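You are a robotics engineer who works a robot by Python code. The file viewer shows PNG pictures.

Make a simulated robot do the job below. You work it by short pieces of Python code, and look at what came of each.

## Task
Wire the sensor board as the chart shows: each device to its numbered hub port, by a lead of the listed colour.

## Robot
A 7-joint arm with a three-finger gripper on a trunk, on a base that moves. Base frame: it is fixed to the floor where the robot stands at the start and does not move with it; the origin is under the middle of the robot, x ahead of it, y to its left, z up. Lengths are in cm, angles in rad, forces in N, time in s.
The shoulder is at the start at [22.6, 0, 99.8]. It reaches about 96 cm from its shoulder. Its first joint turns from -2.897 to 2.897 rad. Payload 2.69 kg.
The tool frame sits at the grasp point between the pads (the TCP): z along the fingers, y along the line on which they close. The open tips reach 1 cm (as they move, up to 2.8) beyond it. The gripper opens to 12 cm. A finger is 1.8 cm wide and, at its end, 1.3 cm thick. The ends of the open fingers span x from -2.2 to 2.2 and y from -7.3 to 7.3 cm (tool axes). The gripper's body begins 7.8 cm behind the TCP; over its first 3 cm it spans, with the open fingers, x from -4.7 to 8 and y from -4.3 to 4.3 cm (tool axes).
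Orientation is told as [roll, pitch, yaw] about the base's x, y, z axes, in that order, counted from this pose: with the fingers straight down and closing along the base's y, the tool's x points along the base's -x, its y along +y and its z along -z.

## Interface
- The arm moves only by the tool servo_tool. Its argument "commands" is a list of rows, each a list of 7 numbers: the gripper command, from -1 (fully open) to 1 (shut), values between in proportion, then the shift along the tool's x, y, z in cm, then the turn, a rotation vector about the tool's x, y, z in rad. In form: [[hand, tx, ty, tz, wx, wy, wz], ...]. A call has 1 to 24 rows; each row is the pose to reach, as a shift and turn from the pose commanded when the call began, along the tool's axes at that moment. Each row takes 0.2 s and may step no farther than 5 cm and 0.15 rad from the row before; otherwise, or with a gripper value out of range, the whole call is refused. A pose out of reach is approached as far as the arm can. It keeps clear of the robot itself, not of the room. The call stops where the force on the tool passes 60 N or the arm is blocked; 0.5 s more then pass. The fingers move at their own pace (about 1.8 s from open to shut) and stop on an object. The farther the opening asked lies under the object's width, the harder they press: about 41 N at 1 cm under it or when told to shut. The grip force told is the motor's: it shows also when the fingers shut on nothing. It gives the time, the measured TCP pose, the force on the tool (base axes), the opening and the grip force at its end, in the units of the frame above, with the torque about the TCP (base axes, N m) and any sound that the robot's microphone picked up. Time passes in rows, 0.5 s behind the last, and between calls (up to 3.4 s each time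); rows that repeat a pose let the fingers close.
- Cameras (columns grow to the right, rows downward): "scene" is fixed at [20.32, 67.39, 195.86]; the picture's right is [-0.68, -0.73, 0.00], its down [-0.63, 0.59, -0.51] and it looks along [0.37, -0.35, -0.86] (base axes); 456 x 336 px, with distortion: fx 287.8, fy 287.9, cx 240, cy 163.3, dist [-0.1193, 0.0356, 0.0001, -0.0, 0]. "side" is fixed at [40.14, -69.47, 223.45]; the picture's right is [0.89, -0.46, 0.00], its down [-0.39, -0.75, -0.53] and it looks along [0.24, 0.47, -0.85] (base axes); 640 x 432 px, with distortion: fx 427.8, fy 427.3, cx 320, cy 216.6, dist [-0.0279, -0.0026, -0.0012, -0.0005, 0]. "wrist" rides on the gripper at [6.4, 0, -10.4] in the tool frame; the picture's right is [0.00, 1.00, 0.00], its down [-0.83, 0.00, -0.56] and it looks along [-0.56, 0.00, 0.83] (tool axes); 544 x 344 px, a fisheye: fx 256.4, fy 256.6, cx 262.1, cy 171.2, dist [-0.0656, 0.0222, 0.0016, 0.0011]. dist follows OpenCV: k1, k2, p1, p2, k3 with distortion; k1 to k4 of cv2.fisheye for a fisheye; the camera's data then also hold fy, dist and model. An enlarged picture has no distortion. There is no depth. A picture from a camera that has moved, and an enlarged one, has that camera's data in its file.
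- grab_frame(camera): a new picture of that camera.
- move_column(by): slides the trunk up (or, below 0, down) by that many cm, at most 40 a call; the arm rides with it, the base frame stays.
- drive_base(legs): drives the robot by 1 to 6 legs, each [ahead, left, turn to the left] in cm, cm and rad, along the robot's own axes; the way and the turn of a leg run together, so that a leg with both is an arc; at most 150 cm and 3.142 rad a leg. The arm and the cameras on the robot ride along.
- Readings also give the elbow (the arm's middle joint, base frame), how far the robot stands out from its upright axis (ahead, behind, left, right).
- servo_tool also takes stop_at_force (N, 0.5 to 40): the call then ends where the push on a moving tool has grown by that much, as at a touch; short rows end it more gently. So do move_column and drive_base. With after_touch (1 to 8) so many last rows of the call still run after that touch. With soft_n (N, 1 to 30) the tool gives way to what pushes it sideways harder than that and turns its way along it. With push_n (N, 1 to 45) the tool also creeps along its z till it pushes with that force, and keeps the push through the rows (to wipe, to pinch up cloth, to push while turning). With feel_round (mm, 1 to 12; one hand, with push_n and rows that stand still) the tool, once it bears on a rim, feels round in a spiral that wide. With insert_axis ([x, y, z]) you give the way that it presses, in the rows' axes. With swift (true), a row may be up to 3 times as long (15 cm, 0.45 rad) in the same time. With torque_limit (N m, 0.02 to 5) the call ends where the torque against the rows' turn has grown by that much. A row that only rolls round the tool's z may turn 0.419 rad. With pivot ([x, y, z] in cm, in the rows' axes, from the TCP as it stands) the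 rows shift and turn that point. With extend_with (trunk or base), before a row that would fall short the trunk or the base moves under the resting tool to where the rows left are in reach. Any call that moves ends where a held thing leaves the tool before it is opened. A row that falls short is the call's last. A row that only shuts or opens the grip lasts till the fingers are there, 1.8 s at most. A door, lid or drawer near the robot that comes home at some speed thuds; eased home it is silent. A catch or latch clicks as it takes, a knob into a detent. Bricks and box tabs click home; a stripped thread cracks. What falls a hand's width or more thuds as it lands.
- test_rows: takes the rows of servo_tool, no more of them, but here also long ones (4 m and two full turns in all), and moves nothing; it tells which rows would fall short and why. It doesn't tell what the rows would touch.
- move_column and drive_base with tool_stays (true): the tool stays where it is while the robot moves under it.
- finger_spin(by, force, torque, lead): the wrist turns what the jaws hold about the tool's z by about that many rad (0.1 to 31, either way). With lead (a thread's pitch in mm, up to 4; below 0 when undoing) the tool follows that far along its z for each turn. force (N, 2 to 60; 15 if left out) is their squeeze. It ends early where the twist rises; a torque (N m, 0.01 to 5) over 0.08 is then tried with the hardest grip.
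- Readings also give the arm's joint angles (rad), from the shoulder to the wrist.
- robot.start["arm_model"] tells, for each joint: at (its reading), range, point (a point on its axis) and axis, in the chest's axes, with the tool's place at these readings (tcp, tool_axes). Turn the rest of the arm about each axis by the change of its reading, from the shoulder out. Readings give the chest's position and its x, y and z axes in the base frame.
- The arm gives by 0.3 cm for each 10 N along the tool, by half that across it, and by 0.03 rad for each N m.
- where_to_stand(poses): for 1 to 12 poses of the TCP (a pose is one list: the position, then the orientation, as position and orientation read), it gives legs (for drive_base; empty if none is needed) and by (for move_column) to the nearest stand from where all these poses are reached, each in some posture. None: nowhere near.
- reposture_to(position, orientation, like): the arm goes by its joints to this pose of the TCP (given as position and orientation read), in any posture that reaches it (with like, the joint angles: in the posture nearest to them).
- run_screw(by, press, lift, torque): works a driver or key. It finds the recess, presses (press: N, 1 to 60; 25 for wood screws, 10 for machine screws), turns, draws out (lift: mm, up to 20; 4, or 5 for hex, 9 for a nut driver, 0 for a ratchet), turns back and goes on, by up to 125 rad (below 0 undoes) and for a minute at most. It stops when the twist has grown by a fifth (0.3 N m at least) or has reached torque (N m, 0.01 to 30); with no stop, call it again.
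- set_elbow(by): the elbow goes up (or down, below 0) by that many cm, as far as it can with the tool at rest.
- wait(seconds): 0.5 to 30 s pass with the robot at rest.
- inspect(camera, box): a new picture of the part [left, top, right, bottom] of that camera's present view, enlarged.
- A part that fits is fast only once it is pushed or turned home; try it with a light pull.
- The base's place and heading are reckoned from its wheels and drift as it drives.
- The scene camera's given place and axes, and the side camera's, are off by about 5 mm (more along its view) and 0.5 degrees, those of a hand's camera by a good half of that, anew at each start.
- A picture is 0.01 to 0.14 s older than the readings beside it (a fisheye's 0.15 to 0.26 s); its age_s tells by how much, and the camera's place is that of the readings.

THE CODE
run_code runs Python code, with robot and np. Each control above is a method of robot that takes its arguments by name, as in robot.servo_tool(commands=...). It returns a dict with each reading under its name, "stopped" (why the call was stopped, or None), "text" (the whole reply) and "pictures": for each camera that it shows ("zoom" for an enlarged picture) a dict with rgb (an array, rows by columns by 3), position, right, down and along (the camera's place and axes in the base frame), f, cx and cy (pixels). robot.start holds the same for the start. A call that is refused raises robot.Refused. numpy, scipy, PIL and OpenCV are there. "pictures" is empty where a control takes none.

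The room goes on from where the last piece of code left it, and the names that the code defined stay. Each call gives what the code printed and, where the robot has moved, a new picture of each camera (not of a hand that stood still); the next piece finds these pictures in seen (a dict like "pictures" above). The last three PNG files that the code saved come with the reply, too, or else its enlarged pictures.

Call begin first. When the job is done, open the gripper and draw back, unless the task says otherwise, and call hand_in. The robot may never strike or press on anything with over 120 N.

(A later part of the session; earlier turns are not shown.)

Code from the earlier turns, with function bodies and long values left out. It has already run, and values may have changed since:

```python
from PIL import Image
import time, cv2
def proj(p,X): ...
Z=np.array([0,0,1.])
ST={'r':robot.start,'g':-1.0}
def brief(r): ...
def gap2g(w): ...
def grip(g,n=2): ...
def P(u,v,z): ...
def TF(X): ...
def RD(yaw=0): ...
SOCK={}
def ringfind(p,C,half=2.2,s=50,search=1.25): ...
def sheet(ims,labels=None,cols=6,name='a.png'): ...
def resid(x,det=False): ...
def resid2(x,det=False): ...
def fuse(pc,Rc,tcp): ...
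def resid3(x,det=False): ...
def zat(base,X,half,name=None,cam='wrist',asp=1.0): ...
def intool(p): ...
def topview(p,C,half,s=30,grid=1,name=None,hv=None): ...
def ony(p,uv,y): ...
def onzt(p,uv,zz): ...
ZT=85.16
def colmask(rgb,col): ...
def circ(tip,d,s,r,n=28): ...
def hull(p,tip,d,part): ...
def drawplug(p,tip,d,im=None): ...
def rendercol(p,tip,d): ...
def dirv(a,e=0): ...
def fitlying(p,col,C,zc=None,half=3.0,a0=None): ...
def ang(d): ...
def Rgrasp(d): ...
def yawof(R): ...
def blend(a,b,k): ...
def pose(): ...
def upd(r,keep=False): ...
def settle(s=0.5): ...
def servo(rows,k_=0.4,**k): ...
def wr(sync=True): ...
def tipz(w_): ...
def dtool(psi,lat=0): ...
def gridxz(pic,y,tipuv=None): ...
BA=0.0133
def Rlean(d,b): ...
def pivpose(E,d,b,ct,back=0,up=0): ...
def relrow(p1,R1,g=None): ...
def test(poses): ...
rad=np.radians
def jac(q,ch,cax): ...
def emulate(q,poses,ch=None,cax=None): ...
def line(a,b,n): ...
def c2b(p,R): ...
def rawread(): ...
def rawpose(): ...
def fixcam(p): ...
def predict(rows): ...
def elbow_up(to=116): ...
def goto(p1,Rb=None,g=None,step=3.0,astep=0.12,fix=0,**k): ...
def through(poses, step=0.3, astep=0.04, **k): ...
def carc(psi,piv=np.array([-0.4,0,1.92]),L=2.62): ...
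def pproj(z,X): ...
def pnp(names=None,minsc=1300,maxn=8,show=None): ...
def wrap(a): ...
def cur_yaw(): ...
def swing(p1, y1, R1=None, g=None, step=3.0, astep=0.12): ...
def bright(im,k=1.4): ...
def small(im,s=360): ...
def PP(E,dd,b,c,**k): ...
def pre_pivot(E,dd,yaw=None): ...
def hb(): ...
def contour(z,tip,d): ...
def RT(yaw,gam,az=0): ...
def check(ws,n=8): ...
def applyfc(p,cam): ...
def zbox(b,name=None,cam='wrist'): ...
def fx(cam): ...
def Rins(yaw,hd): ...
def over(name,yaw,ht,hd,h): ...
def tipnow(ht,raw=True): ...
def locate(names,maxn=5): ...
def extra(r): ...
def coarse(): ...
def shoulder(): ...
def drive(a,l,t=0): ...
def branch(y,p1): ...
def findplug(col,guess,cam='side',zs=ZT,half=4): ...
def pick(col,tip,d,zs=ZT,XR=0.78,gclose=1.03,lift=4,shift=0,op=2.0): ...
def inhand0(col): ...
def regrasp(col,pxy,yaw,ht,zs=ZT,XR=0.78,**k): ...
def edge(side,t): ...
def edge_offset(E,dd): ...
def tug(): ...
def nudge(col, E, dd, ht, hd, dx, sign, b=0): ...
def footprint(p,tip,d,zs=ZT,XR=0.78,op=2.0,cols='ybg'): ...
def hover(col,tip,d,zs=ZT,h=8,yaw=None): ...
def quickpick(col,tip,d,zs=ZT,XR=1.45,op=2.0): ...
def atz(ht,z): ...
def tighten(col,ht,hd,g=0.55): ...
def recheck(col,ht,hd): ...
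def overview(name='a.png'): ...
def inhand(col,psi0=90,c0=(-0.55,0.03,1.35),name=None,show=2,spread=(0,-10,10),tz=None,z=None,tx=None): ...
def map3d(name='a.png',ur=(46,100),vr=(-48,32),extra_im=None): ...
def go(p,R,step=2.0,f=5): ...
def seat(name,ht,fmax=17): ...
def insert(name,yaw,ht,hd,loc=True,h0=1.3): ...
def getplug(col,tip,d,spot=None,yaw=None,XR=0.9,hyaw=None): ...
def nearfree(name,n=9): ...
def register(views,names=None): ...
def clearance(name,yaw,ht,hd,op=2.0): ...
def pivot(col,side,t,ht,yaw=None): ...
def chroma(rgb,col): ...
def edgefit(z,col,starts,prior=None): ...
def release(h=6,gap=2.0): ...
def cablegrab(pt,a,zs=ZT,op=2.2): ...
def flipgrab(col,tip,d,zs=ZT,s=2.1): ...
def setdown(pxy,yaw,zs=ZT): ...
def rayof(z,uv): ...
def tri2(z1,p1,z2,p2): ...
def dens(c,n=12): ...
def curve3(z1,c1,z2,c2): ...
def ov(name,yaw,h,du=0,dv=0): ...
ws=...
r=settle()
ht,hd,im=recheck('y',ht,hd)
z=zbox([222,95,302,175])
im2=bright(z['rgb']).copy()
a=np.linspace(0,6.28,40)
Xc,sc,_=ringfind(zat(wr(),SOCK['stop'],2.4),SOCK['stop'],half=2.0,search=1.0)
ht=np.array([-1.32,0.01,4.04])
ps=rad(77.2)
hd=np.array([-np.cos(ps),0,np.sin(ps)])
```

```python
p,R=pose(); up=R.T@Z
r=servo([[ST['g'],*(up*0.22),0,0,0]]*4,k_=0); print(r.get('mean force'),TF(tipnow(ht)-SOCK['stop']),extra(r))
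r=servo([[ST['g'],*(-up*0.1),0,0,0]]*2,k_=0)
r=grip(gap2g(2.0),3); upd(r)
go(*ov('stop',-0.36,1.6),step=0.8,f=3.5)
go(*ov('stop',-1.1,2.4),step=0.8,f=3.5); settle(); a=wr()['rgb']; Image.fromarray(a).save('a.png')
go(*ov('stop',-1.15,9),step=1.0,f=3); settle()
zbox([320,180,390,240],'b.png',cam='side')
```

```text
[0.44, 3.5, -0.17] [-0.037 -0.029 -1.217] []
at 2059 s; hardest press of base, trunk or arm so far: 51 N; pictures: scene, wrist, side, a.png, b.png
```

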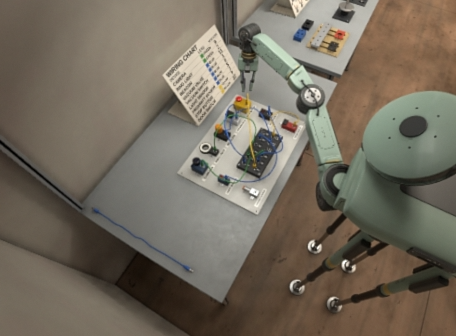

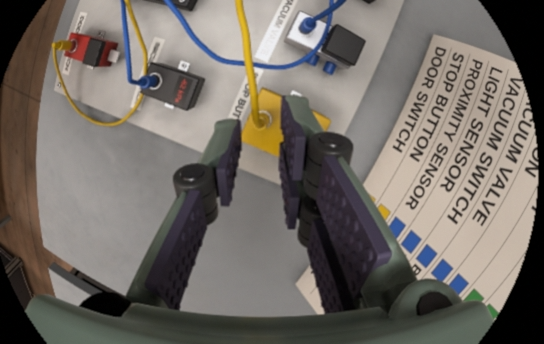

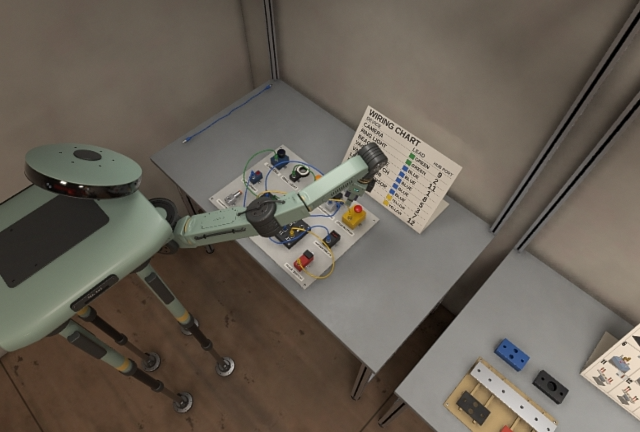

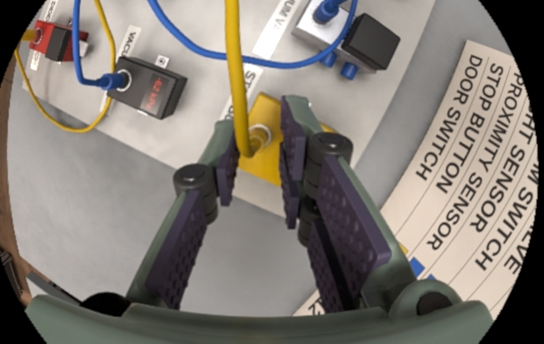

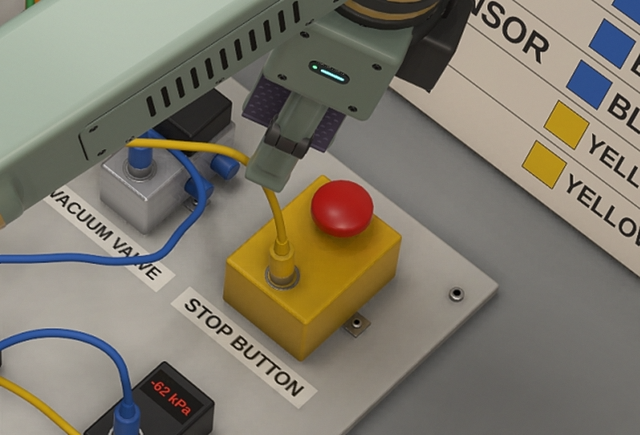

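```python
go(P(82,-25,111),RD(-1.2),step=1.5,f=3)
go(P(74,-10,115),RD(-1.4),step=2.0,f=3)
go(P(66,8,116),RD(-1.7),step=2.5,f=4)
goto(P(62,42,110),RD(-2.8)); settle()
tip,d=findplug('b',P(67,52,ZT+.65),cam='scene',half=5)
za=zbox([235,160,335,255],'b.png',cam='side'); zb=zbox([205,100,305,190],'c.png',cam='scene')
```

```text
find [64.018 51.172 85.81 ] -3.13 0.87
at 2082 s; hardest press of base, trunk or arm so far: 51 N; pictures: scene, wrist, side, b.png, c.png
```

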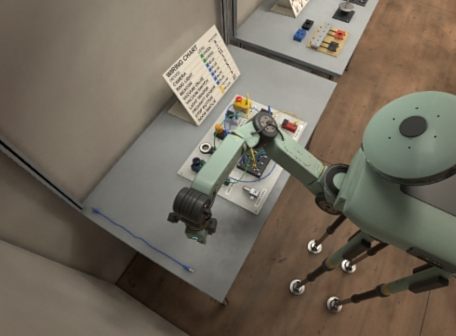

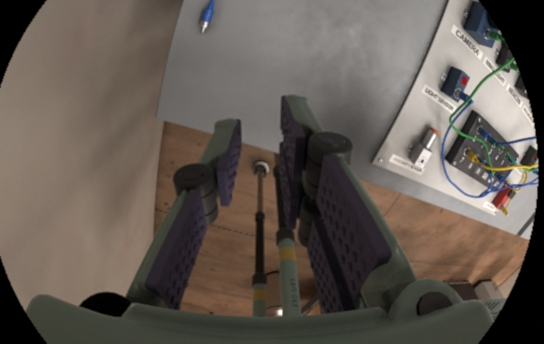

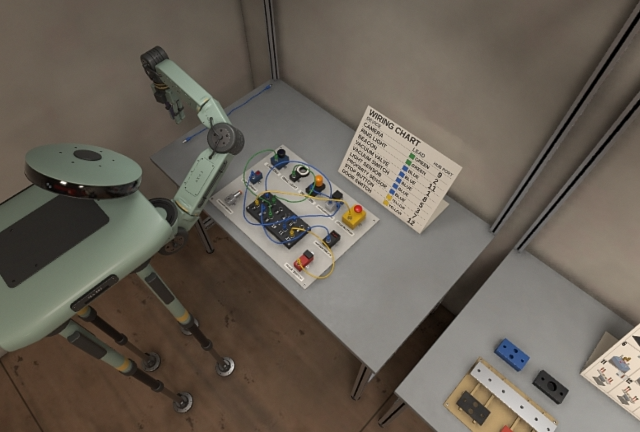

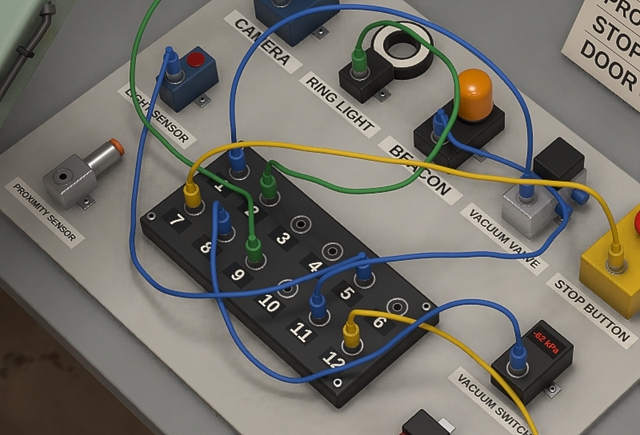

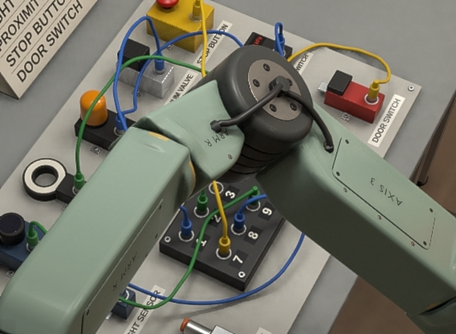

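```python
goto(P(49,24,108),RD(-2.4)); settle()
zb=zbox([205,95,305,190],'c.png',cam='scene')
Image.fromarray(cv2.resize(zb['rgb'],None,fx=2,fy=2,interpolation=cv2.INTER_CUBIC)).save('a.png')
Image.fromarray(cv2.resize(za['rgb'],None,fx=1.5,fy=1.5,interpolation=cv2.INTER_CUBIC)).save('b.png')
```

```text
at 2084 s; hardest press of base, trunk or arm so far: 51 N; pictures: scene, wrist, side, c.png, a.png, b.png
```

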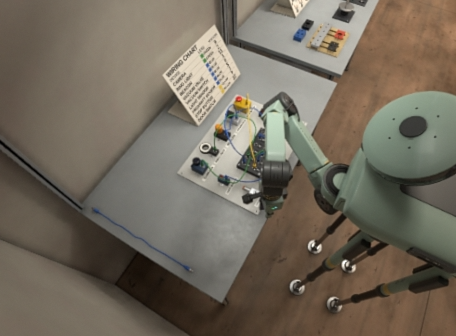

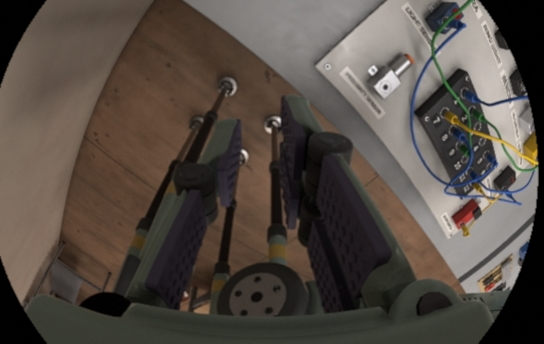

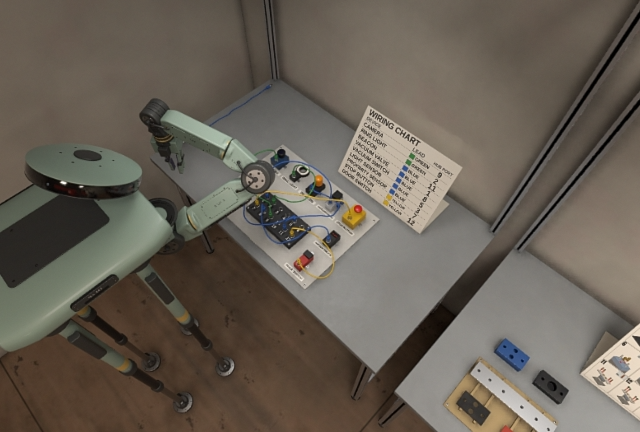

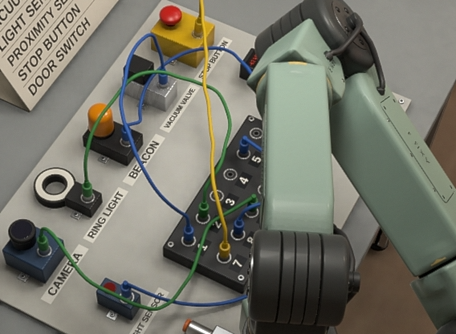

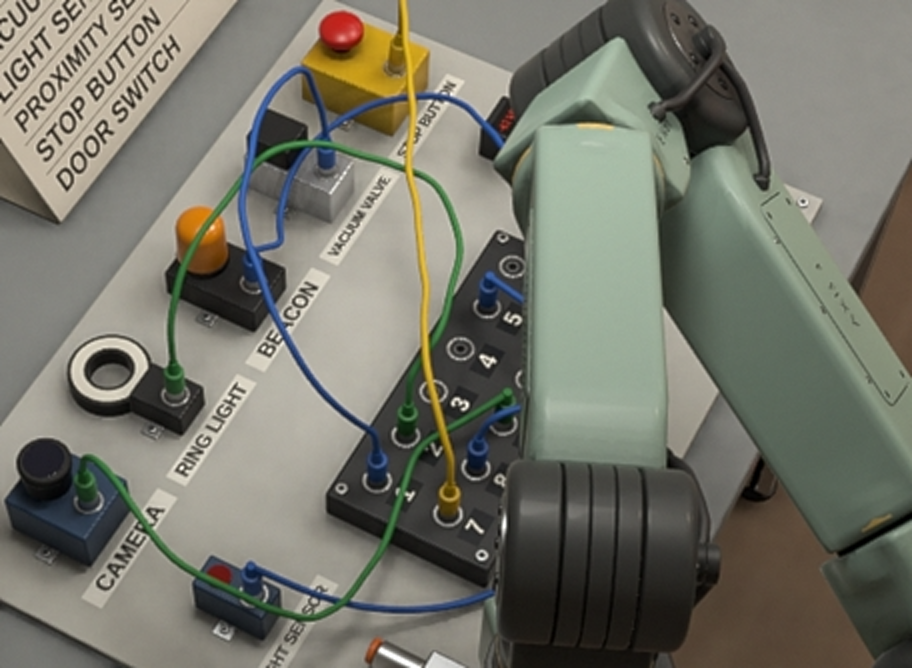

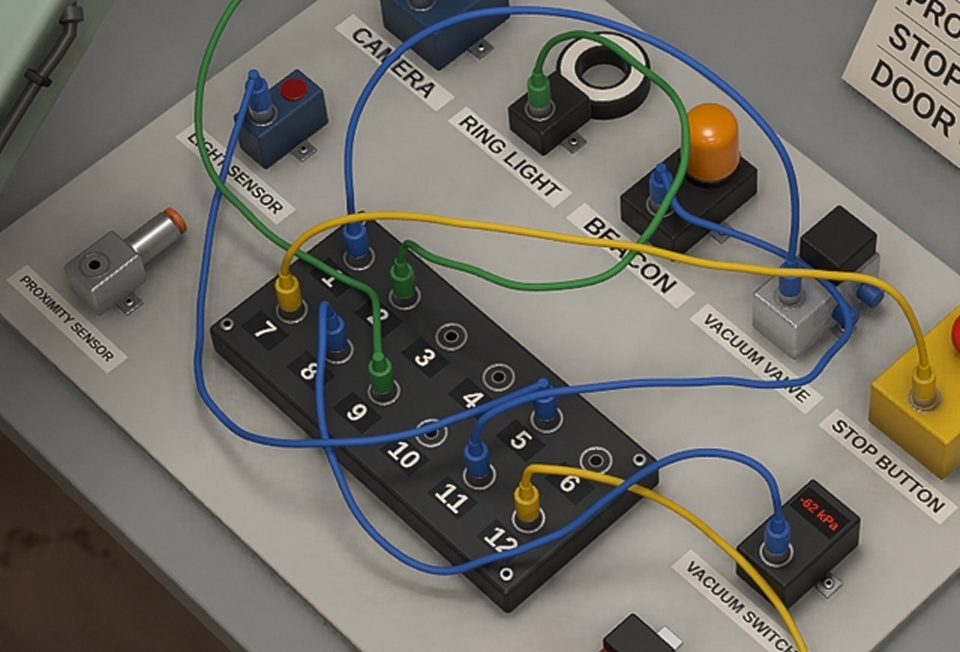

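```python
S=lambda c:[(x/1.5,y/1.5) for x,y in c]; C=lambda c:[(x/2,y/2) for x,y in c]
def c3(c1,c2):
    D=dens(C(c2))
    for p in S(c1):
        o=[tri2(za,p,zb,q) for q in D]; e=np.array([x[1] for x in o]); ks=[k for k in range(1,len(e)-1) if e[k]<=e[k-1] and e[k]<=e[k+1] and e[k]<0.5]
        print('  ',[TF(o[k][0]).round(1).tolist() for k in ks if 87<o[k][0][2]<115])
print('yellow'); c3([(295,250),(330,224),(390,215),(470,224),(560,238),(650,252),(740,269),(830,275),(890,290)],[(449,490),(447,440),(432,390),(424,345),(424,280),(415,210),(408,160),(413,110),(408,50),(403,0),(402,-30)])
print('green'); c3([(410,245),(450,262),(490,279),(530,288),(580,282),(625,262),(660,215),(685,160),(680,100),(640,55),(590,36)],[(406,410),(413,380),(430,350),(447,320),(458,265),(457,220),(435,182),(390,160),(340,147),(290,144),(255,160),(215,210),(183,270),(172,330),(175,370)])
print('blue'); c3([(349,190),(352,130),(375,75),(420,35),(490,12),(570,15),(660,45),(740,100),(785,160),(796,220)],[(377,455),(368,430),(325,395),(290,345),(262,280),(243,220),(248,150),(270,95),(300,68),(318,95),(326,140)])
```

```text
yellow
   [[65.6, 1.8, 94.2]]
   [[67.2, 0.4, 96.3]]
   [[69.4, -2.1, 97.5]]
   [[71.6, -6.0, 98.3]]
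   [[74.3, -10.0, 98.4]]
   [[77.0, -13.9, 98.4]]
   [[79.3, -18.3, 99.0]]
   [[81.9, -22.2, 99.9]]
   [[83.5, -24.9, 99.6]]
green
   [[69.6, -3.2, 95.6]]
   [[69.8, -6.3, 97.0]]
   [[70.6, -8.5, 97.0]]
   [[71.6, -10.5, 97.2]]
   [[73.5, -12.4, 97.7]]
   [[75.9, -13.3, 98.0]]
   [[78.9, -12.7, 98.6]]
   [[82.2, -11.3, 99.0]]
   [[84.7, -8.4, 99.3], [86.1, -6.9, 96.7]]
   [[83.6, -6.3, 102.1]]
   [[81.0, -5.6, 105.5], [85.1, -0.9, 97.8]]
blue
   [[70.4, 2.9, 94.0]]
   [[71.9, 3.8, 97.1]]
   [[73.9, 4.0, 99.8]]
   [[76.4, 2.9, 101.9]]
   [[79.4, 0.6, 103.3]]
   [[82.1, -2.8, 103.8], [79.0, -6.5, 109.6]]
   [[84.0, -7.6, 103.9], [82.0, -9.7, 107.3]]
   [[85.8, -11.8, 101.3]]
   [[87.9, -13.2, 95.6], [85.5, -15.4, 99.9]]
   [[89.0, -13.2, 88.9], [85.2, -16.7, 96.1]]
at 2084 s; hardest press of base, trunk or arm so far: 51 N; pictures: none, as the robot has not moved
```

```python
goto(P(62,44,104),RD(-3.0))
ht,hd=getplug('b',tip,d,hyaw=ang(d)-2*np.pi if ang(d)>0 else ang(d),XR=0.87)
```

```text
hover [64.099 51.114 85.81 ] -3.127 0.91 {'rear': 0.0, 'front': 0.0, 'thumb': 0.0} q7 1.595
touch at 2.56 [0.5, 0.1, 1.2] True
 at table: ex 0.16 ey 0.33 dang -0.00 q 0.93
 at table: ex 0.01 ey -0.01 dang -0.01 q 0.91
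closed 1.29 9.3 [-0.1, 0.3, 2.3]
lifted 1.29 8.7 [0.5, -0.4, -0.3]
  flat fit 47.4 c [-0.127 -0.001  1.977] psi 0.3 tip [-2.827  0.003  1.993]
at 2103 s; hardest press of base, trunk or arm so far: 51 N; pictures: scene, wrist, side, a.png
```

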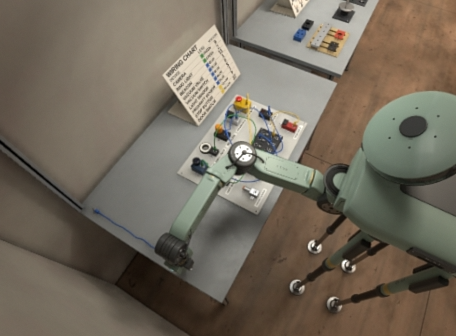

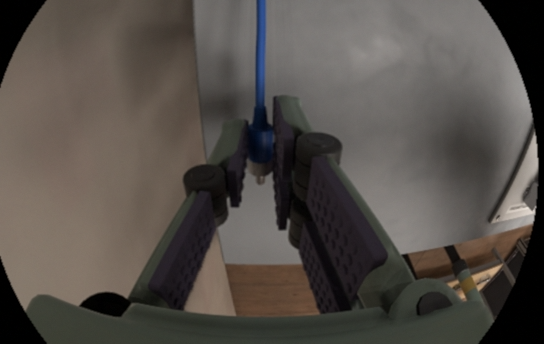

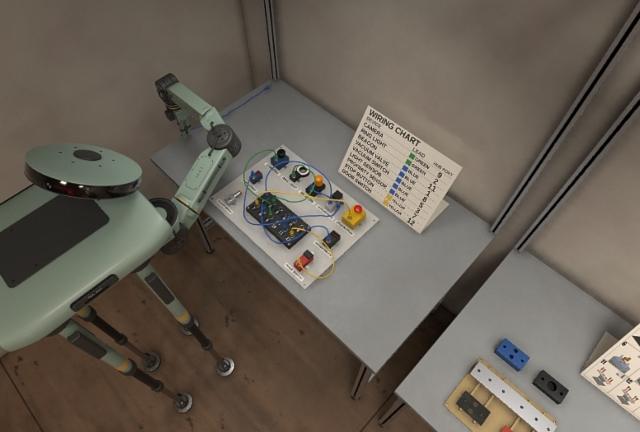

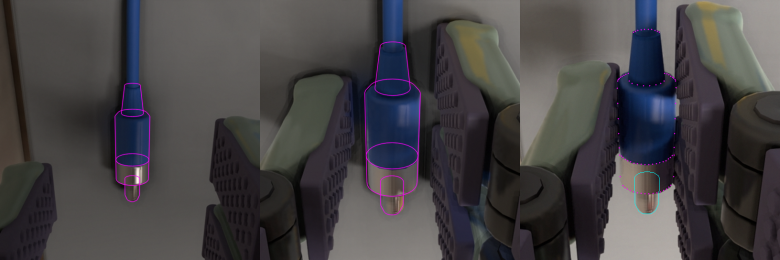

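```python
r=goto(P(63,39,92.3),RD(-2.85),step=0.6,astep=0.04); print(r['finger_gap'],r['gripper_force'],r['force'])
r=goto(P(58,27,92.5),RD(-2.4),step=0.6,astep=0.04); print(r['finger_gap'],r['gripper_force'],r['force'])
goto(P(59,24,92.3),RD(-1.57+BA),step=0.6,astep=0.05); settle()
ht,hd,im=inhand0('b')
ht,hd=pivot('b','L',59,ht,yaw=-1.57+BA)
```

```text
1.29 8.3 [-0.4, 0.1, 0.1]
1.29 8.8 [0.3, -0.7, -0.5]
  flat fit 49.1 c [-0.134  0.013  1.968] psi -0.5 tip [-2.834  0.041  1.947]
edge off 0.06 strength 0.16 elbow 114.33
  fit 33.8 c [-0.513  0.019  1.405] psi 65.6 lat -0.3 tip [-1.629  0.005  3.864]
xe -0.96 target 79 dx 0.27
forces [[-0.9, 5.9, -0.3], [-3.5, 4.6, 0.6], [-1.2, 2.6, 0.8], [-1.5, 2.5, 0.0]] 1.32 10.7
  fit 53.4 c [-0.842  0.025  1.373] psi 83.7 lat -0.4 tip [-1.137  0.006  4.057]
at 2143 s; hardest press of base, trunk or arm so far: 51 N; pictures: scene, wrist, side, a.png
```

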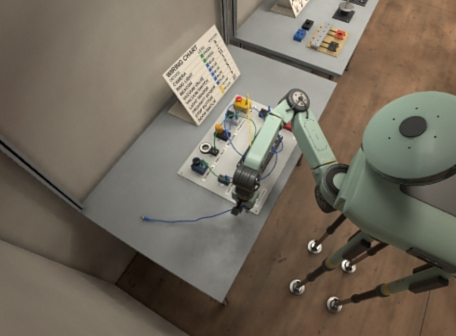

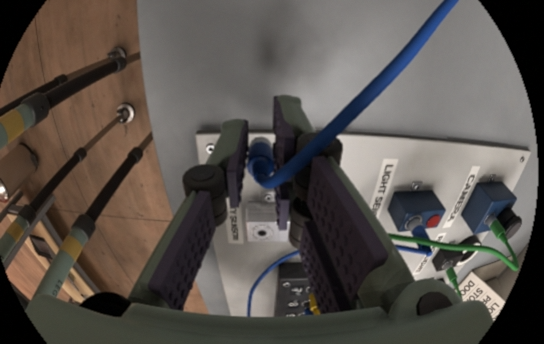

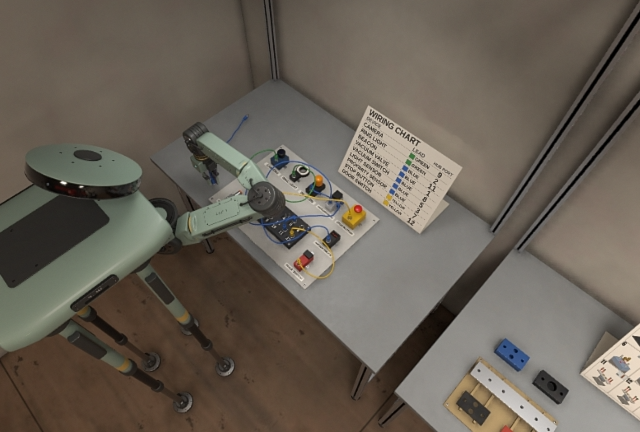

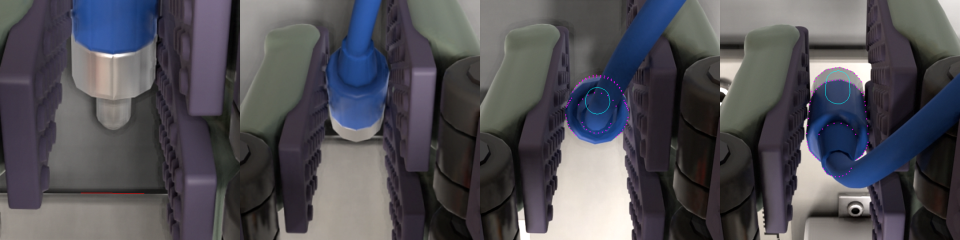

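```python
ht,hd,im=tighten('b',ht,hd,g=0.45); HT0=(ht.copy(),hd.copy())
for y in np.arange(-4.6,-1.5,0.2): print(round(y,2),clearance('3',y,ht,hd),end=' | ')
go(P(58,22,104),RD(-2.3),step=1.2,f=3)
go(P(62,14,112),RD(-2.4),step=1.2,f=3)
go(P(75,-3,111),RD(-2.6),step=1.2,f=3); settle()
h2,d2_,im=recheck('b',ht,hd); Image.fromarray(im).save('a.png')
zbox([160,95,305,215],'c.png',cam='scene'); zbox([225,120,355,255],'b.png',cam='side')
```

```text
fit 52.4 c [-0.829  0.026  1.348] psi 83.8 lat -0.5 tip [-1.12   0.001  4.032]
gap 1.32 28.4
-4.6 (1.79, '2') | -4.4 (1.65, '9') | -4.2 (1.45, '9') | -4.0 (1.57, '9') | -3.8 (1.58, '2') | -3.6 (1.18, '2') | -3.4 (0.9, '2') | -3.2 (0.8, '2') | -3.0 (0.78, '2') | -2.8 (0.61, '2') | -2.6 (0.32, '2') | -2.4 (0.21, '2') | -2.2 (0.54, '2') | -2.0 (0.93, '2') | -1.8 (0.94, '2') | -1.6 (0.34, '2') |   fit 31.2 c [-0.805  0.035  1.322] psi 83.9 lat -0.2 tip [-1.092  0.028  4.006]
gap 1.32 28.7
at 2164 s; hardest press of base, trunk or arm so far: 51 N; pictures: scene, wrist, side, a.png, c.png, b.png
```

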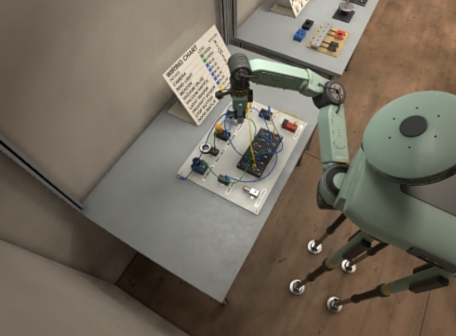

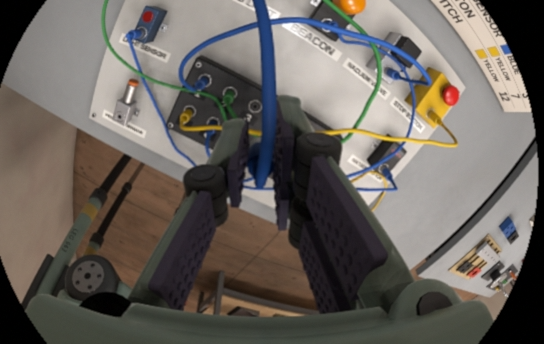

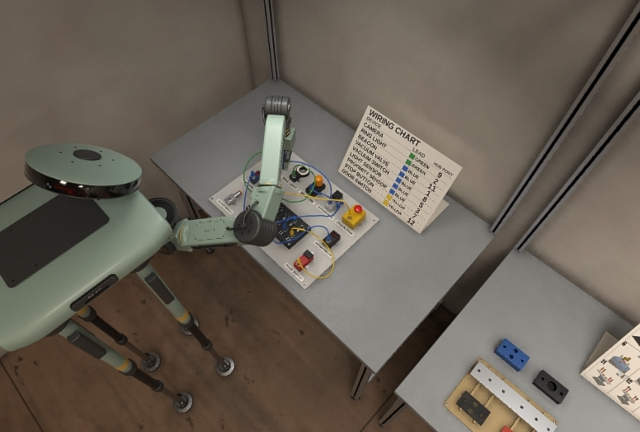

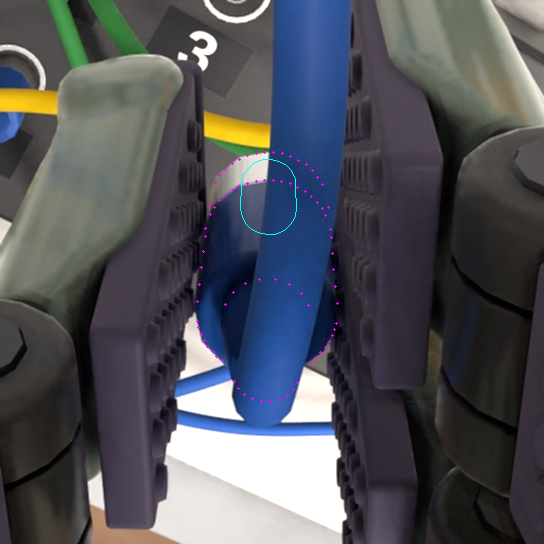

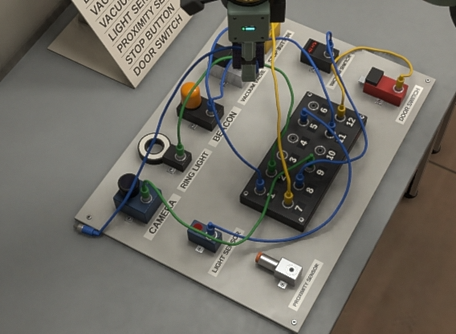

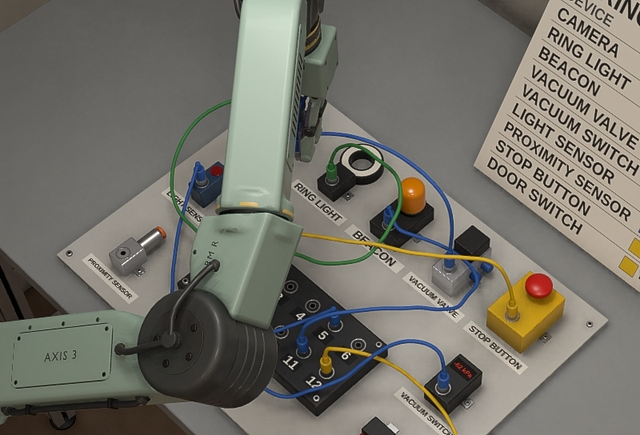

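```python
go(P(70,18,112),RD(-2.4),step=1.5,f=3)
go(P(56,38,110),RD(-2.8),step=1.5,f=3)
go(P(52,40,109),RD(-2.7),step=1.2,f=3); settle(); zbox([140,130,280,250],'a.png',cam='scene')
go(P(55,22,110),RD(-2.1),step=1.5,f=3)
go(P(64,6,109),RD(-1.9),step=1.2,f=3); settle(); zbox([140,110,300,250],'b.png',cam='scene')
```

```text
at 2204 s; hardest press of base, trunk or arm so far: 51 N; pictures: scene, wrist, side, a.png, b.png
```

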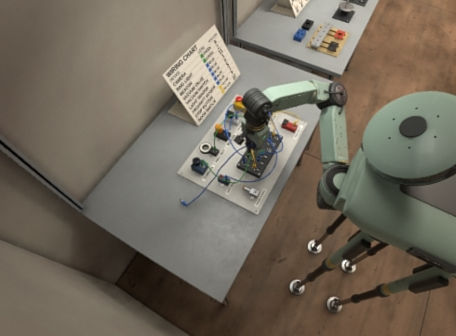

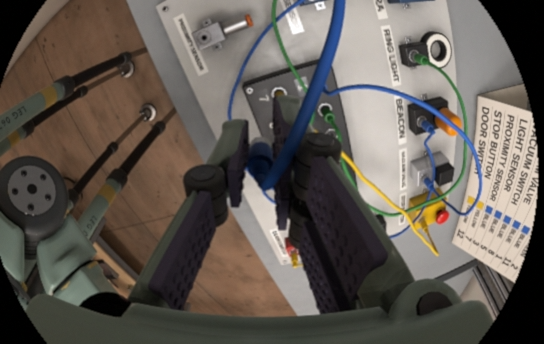

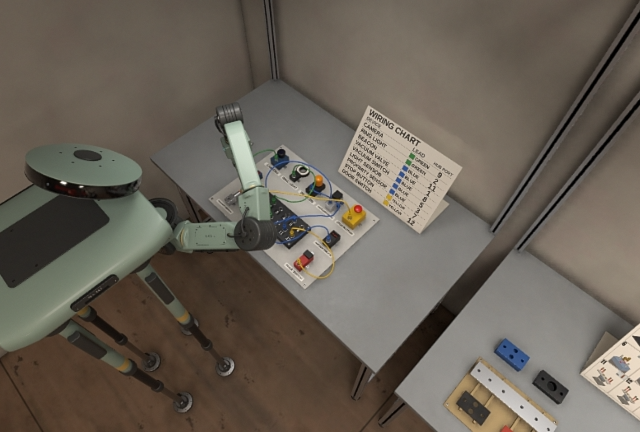

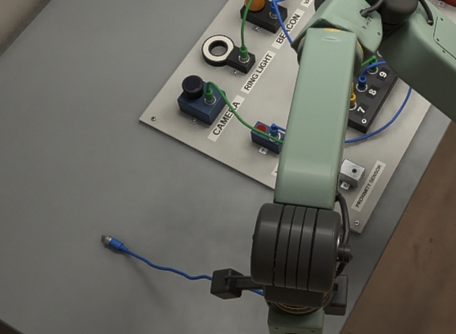

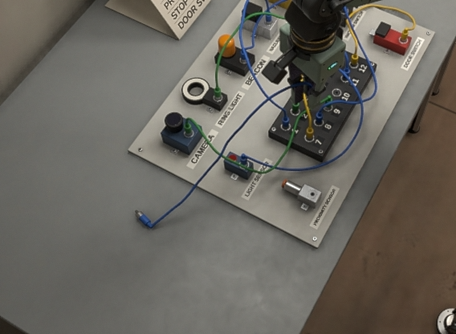

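```python
go(P(69,-4,106.5),RD(-1.9),step=1.2,f=3)
go(*ov('3',-1.9,13,5.2,0.6),step=1.2,f=3); settle(); a=wr()['rgb']
r=go(*ov('3',-1.9,4,5.2,0.6),step=0.8,f=2.5); r=settle(); print(r['mean force'])
Image.fromarray(a).save('a.png'); zbox([190,100,305,205],'c.png',cam='scene'); zbox([235,150,335,245],'b.png',cam='side')
```

```text
[0.5, 0.01, 0.01]
at 2218 s; hardest press of base, trunk or arm so far: 51 N; pictures: scene, wrist, side, a.png, c.png, b.png
```

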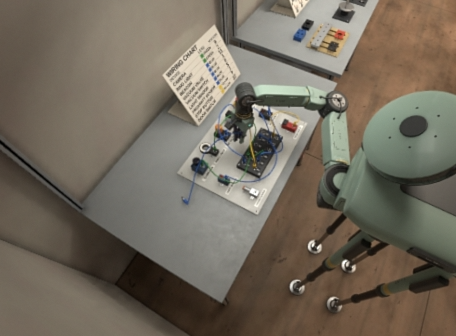

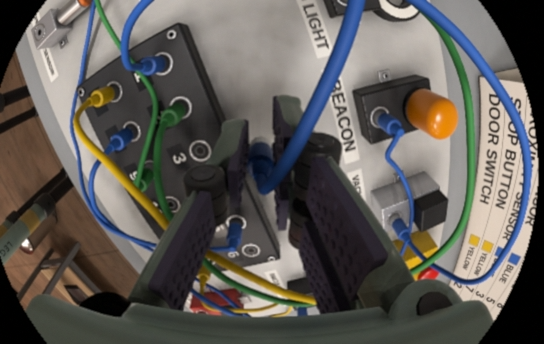

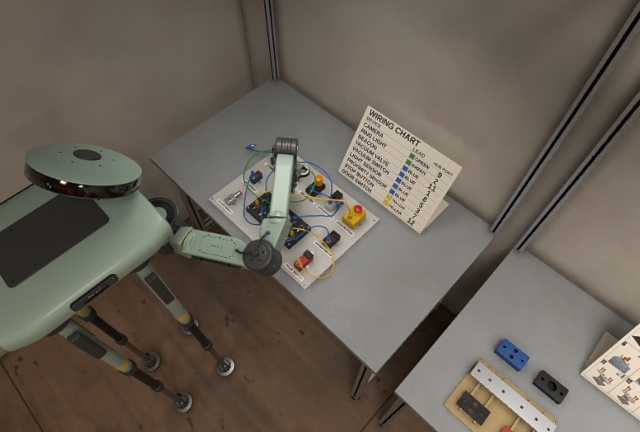

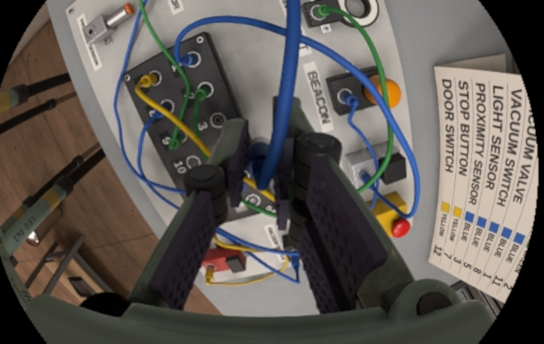

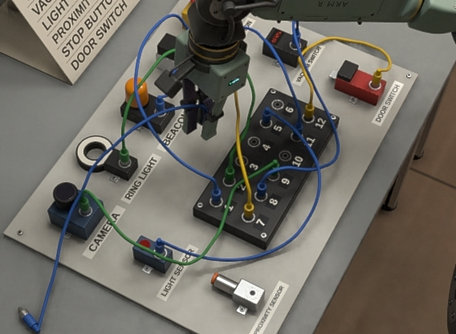

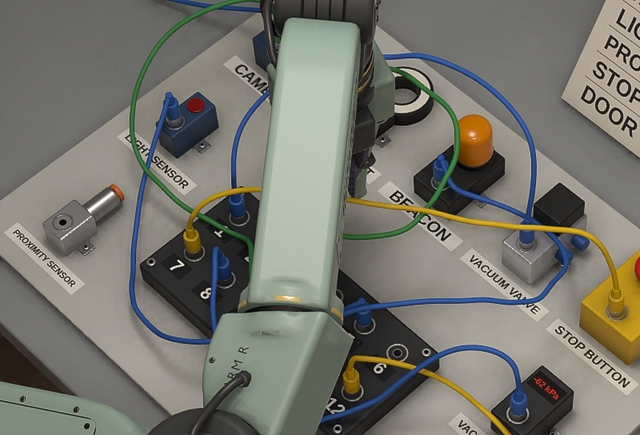

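```python
h2,d2_,im=recheck('b',ht,hd); o=locate(['3','4','6','10','prox'],maxn=4)
r=goto(*ov('3',-1.9,3.8,0,0),step=0.6,stop_at_force=3); print(r['stopped']); r=settle(); print(r['mean force'])
zbox([202,70,322,190],'a.png'); zbox([220,115,290,180],'c.png',cam='scene'); Image.fromarray(im).save('b.png')
```

```text
fit 39.7 c [-0.818  0.03   1.319] psi 84.0 lat -0.4 tip [-1.102  0.009  4.004]
gap 1.32 28.3
pnp n 4 dpos(uvz) [ 0.055 -0.009  0.054] drot mrad [-1.731  0.021 -0.778] rms 0.40
None
[0.18, -0.02, -0.46]
at 2221 s; hardest press of base, trunk or arm so far: 51 N; pictures: scene, wrist, side, a.png, c.png, b.png
```

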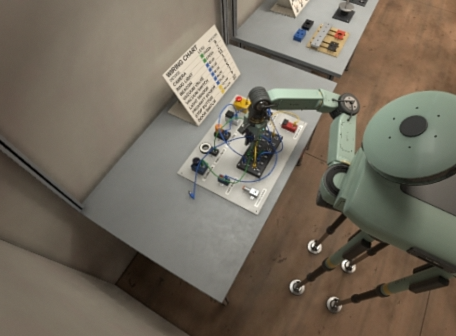

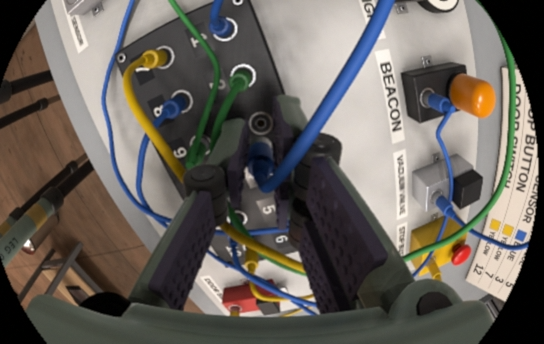

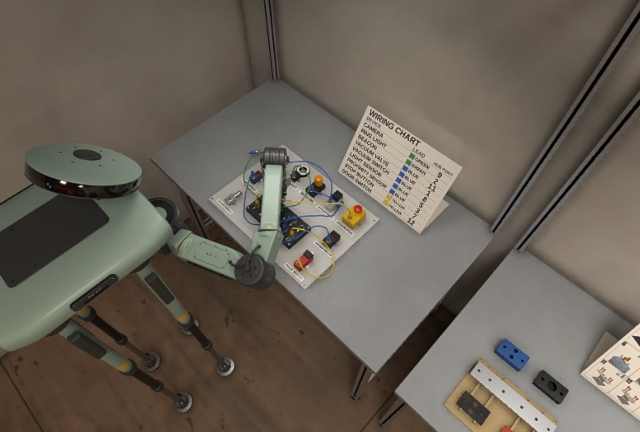

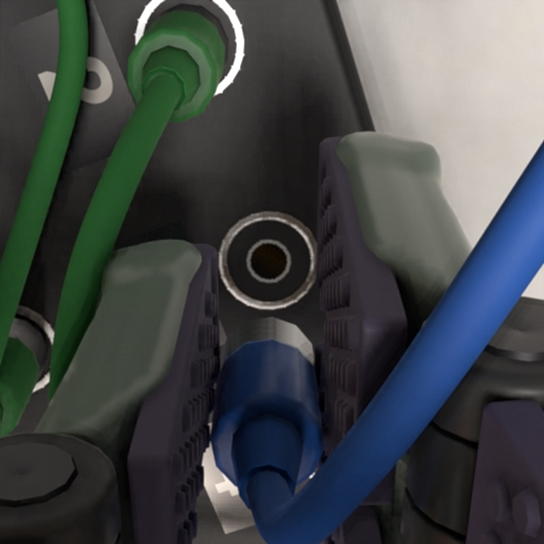

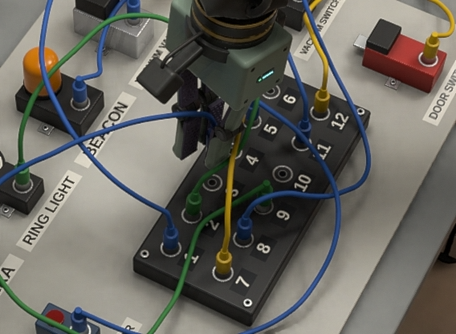

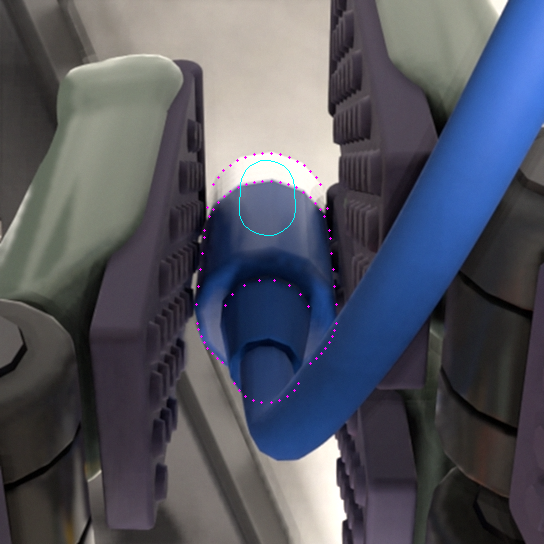

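```python
ht,hd,im=recheck('b',ht,hd)
Xc,sc,_=ringfind(zat(wr(),SOCK['3'],2.4),SOCK['3'],half=2.0,search=1.0); print('ring off',TF(Xc-SOCK['3']),sc)
assert np.linalg.norm(Xc-SOCK['3'])<0.25 and abs(ht[0]+1.11)<0.08
S3=SOCK['3'].copy(); SOCK['3']=Xc.copy()
try:
    insert('3',-1.9,ht,hd,loc=False)
finally:
    SOCK['3']=S3
zbox([192,80,332,220],'a.png'); zbox([220,115,290,180],'c.png',cam='scene')
```

```text
fit 48.3 c [-0.812  0.026  1.339] psi 83.7 lat -0.4 tip [-1.107  0.006  4.023]
gap 1.32 28.4
ring off [-0.025  0.029  0.   ] 2371.2939453125
first stop [0.7, -0.9, -0.1] [-0.113 -0.181 -0.563] []
  >> heard: snap
pushed [0.43, 1.31, 14.55] [-0.072 -0.226 -1.183] snap True
tug [4.54, 0.21, -5.0] []
at 2232 s; hardest press of base, trunk or arm so far: 51 N; pictures: scene, wrist, side, a.png, c.png
```

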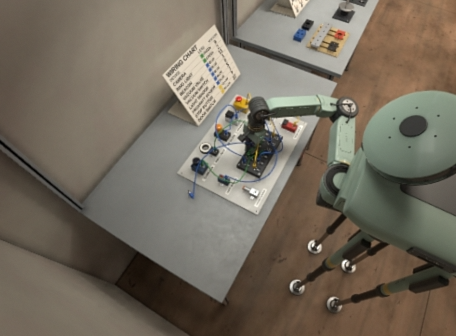

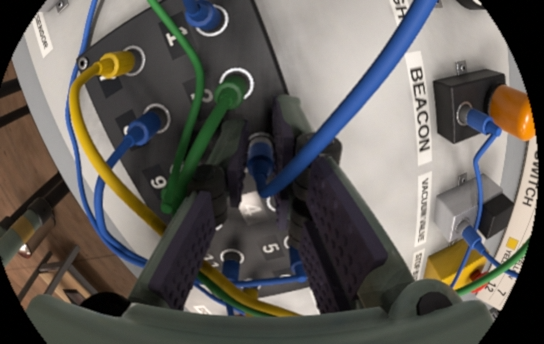

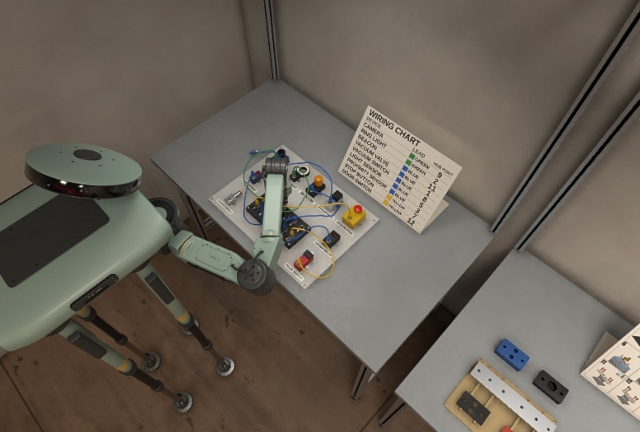

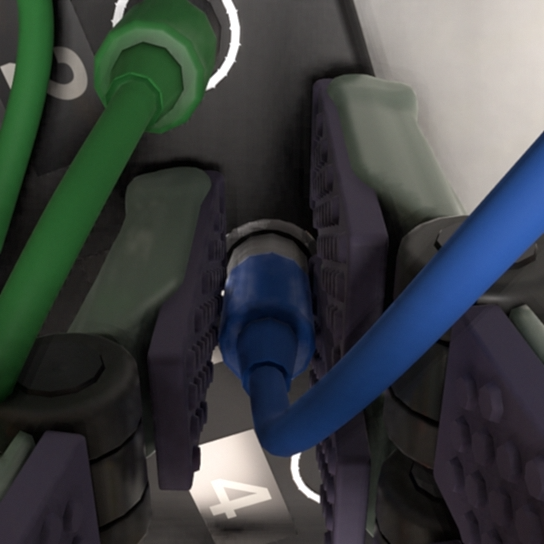

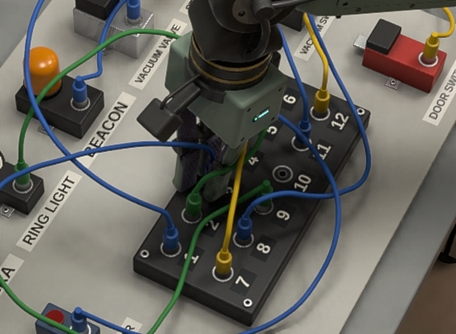

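```python
r=grip(gap2g(2.0),3); upd(r)
go(*ov('3',-1.9,2.3),step=0.7,f=3); settle(); a=wr()['rgb']
go(*ov('3',-2.3,4.0,1.0,0),step=0.7,f=3); settle(); b=wr()['rgb']
go(*ov('3',-2.3,14,1.5,0),step=1.0,f=2.5); settle()
Image.fromarray(np.vstack([a,b])).save('a.png'); zbox([160,110,300,230],'c.png',cam='scene')
```

```text
at 2242 s; hardest press of base, trunk or arm so far: 51 N; pictures: scene, wrist, side, a.png, c.png
```

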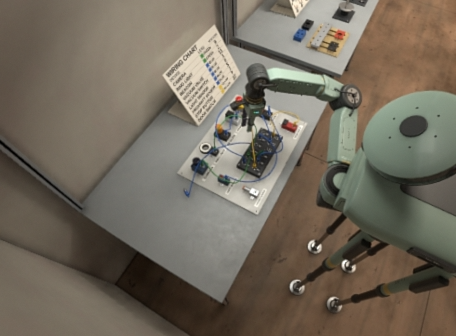

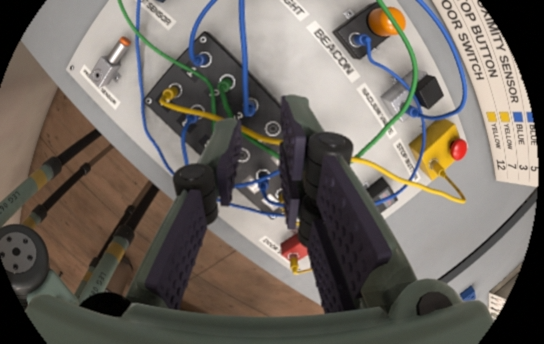

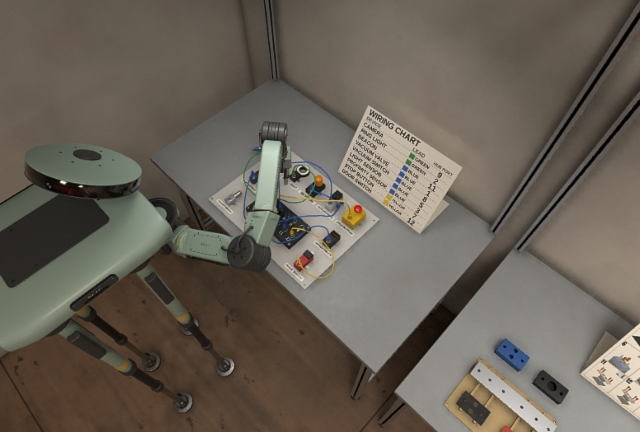

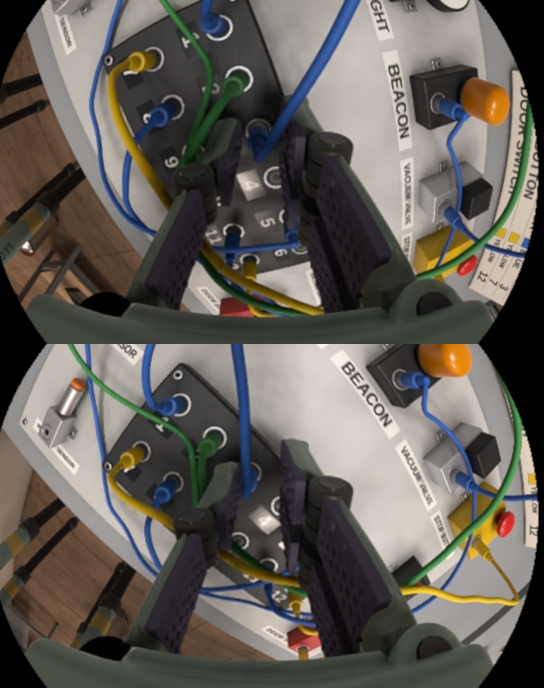

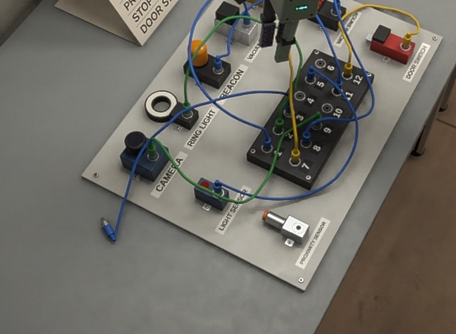

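```python
tip,d=findplug('b',P(85,26,ZT+.65),cam='scene',half=5)
go(P(72,-2,113),RD(-2.0),step=2,f=3)
go(P(76,24,112),RD(-1.0),step=2,f=3)
go(P(83,30,104),RD(-0.4),step=2,f=3); settle()
zbox([165,150,225,210],'a.png',cam='scene'); zbox([215,110,295,180],'b.png',cam='side')
```

```text
find [86.774 24.652 85.81 ] -0.5 0.86
SHORT 0.515520592501005 0.002130387212463076 [0.483, 2.028, -1.18, 1.484, -1.114, 1.962, -0.944]
at 2263 s; hardest press of base, trunk or arm so far: 51 N; pictures: scene, wrist, side, a.png, b.png
```

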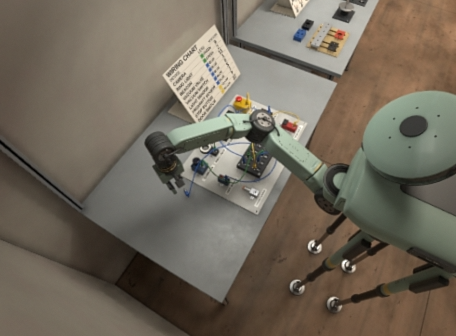

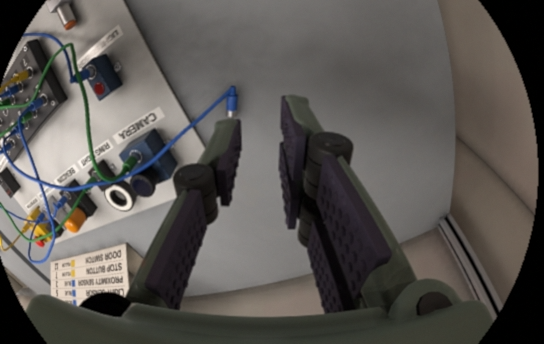

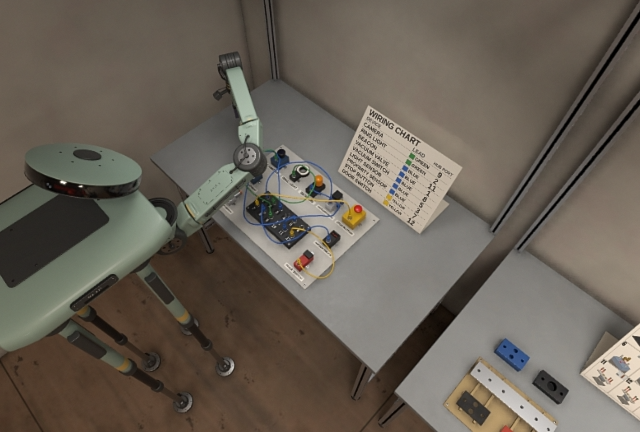

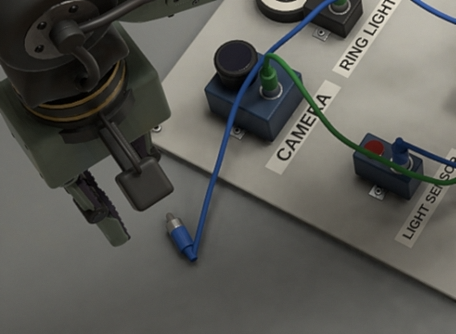

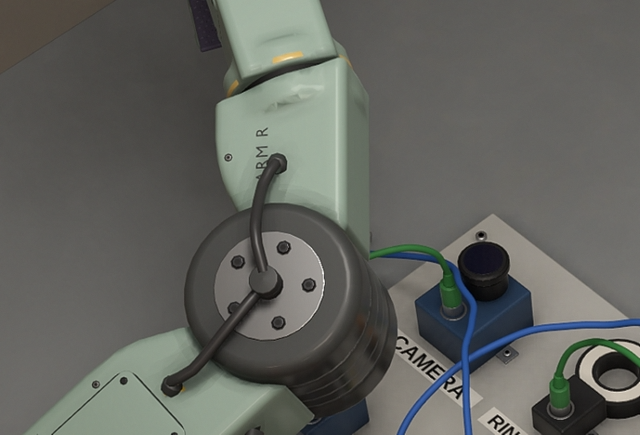

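```python
r=grip(gap2g(3.0),2); upd(r)
pg=tip-1.5*d; go(np.r_[pg[:2],ZT+11],Rgrasp(d),step=1.2,f=3); settle(); w=wr(); z=zat(w,tip-2.5*d,5.5)
tip,d,q=fitlying(z,'b',tip-2.7*d,zc=ZT+0.65,a0=ang(d),half=2.0); print(TF(tip),ang(d),q,footprint(z,tip,d,ZT))
Image.fromarray(drawplug(z,tip,d)).save('a.png'); zbox([165,160,215,210],'b.png',cam='scene')
```

```text
[86.788 24.779 85.81 ] -0.49477296273246596 0.8952357930156158 {'rear': 0.0, 'front': 0.0, 'thumb': 0.29}
at 2268 s; hardest press of base, trunk or arm so far: 51 N; pictures: scene, wrist, side, a.png, b.png
```

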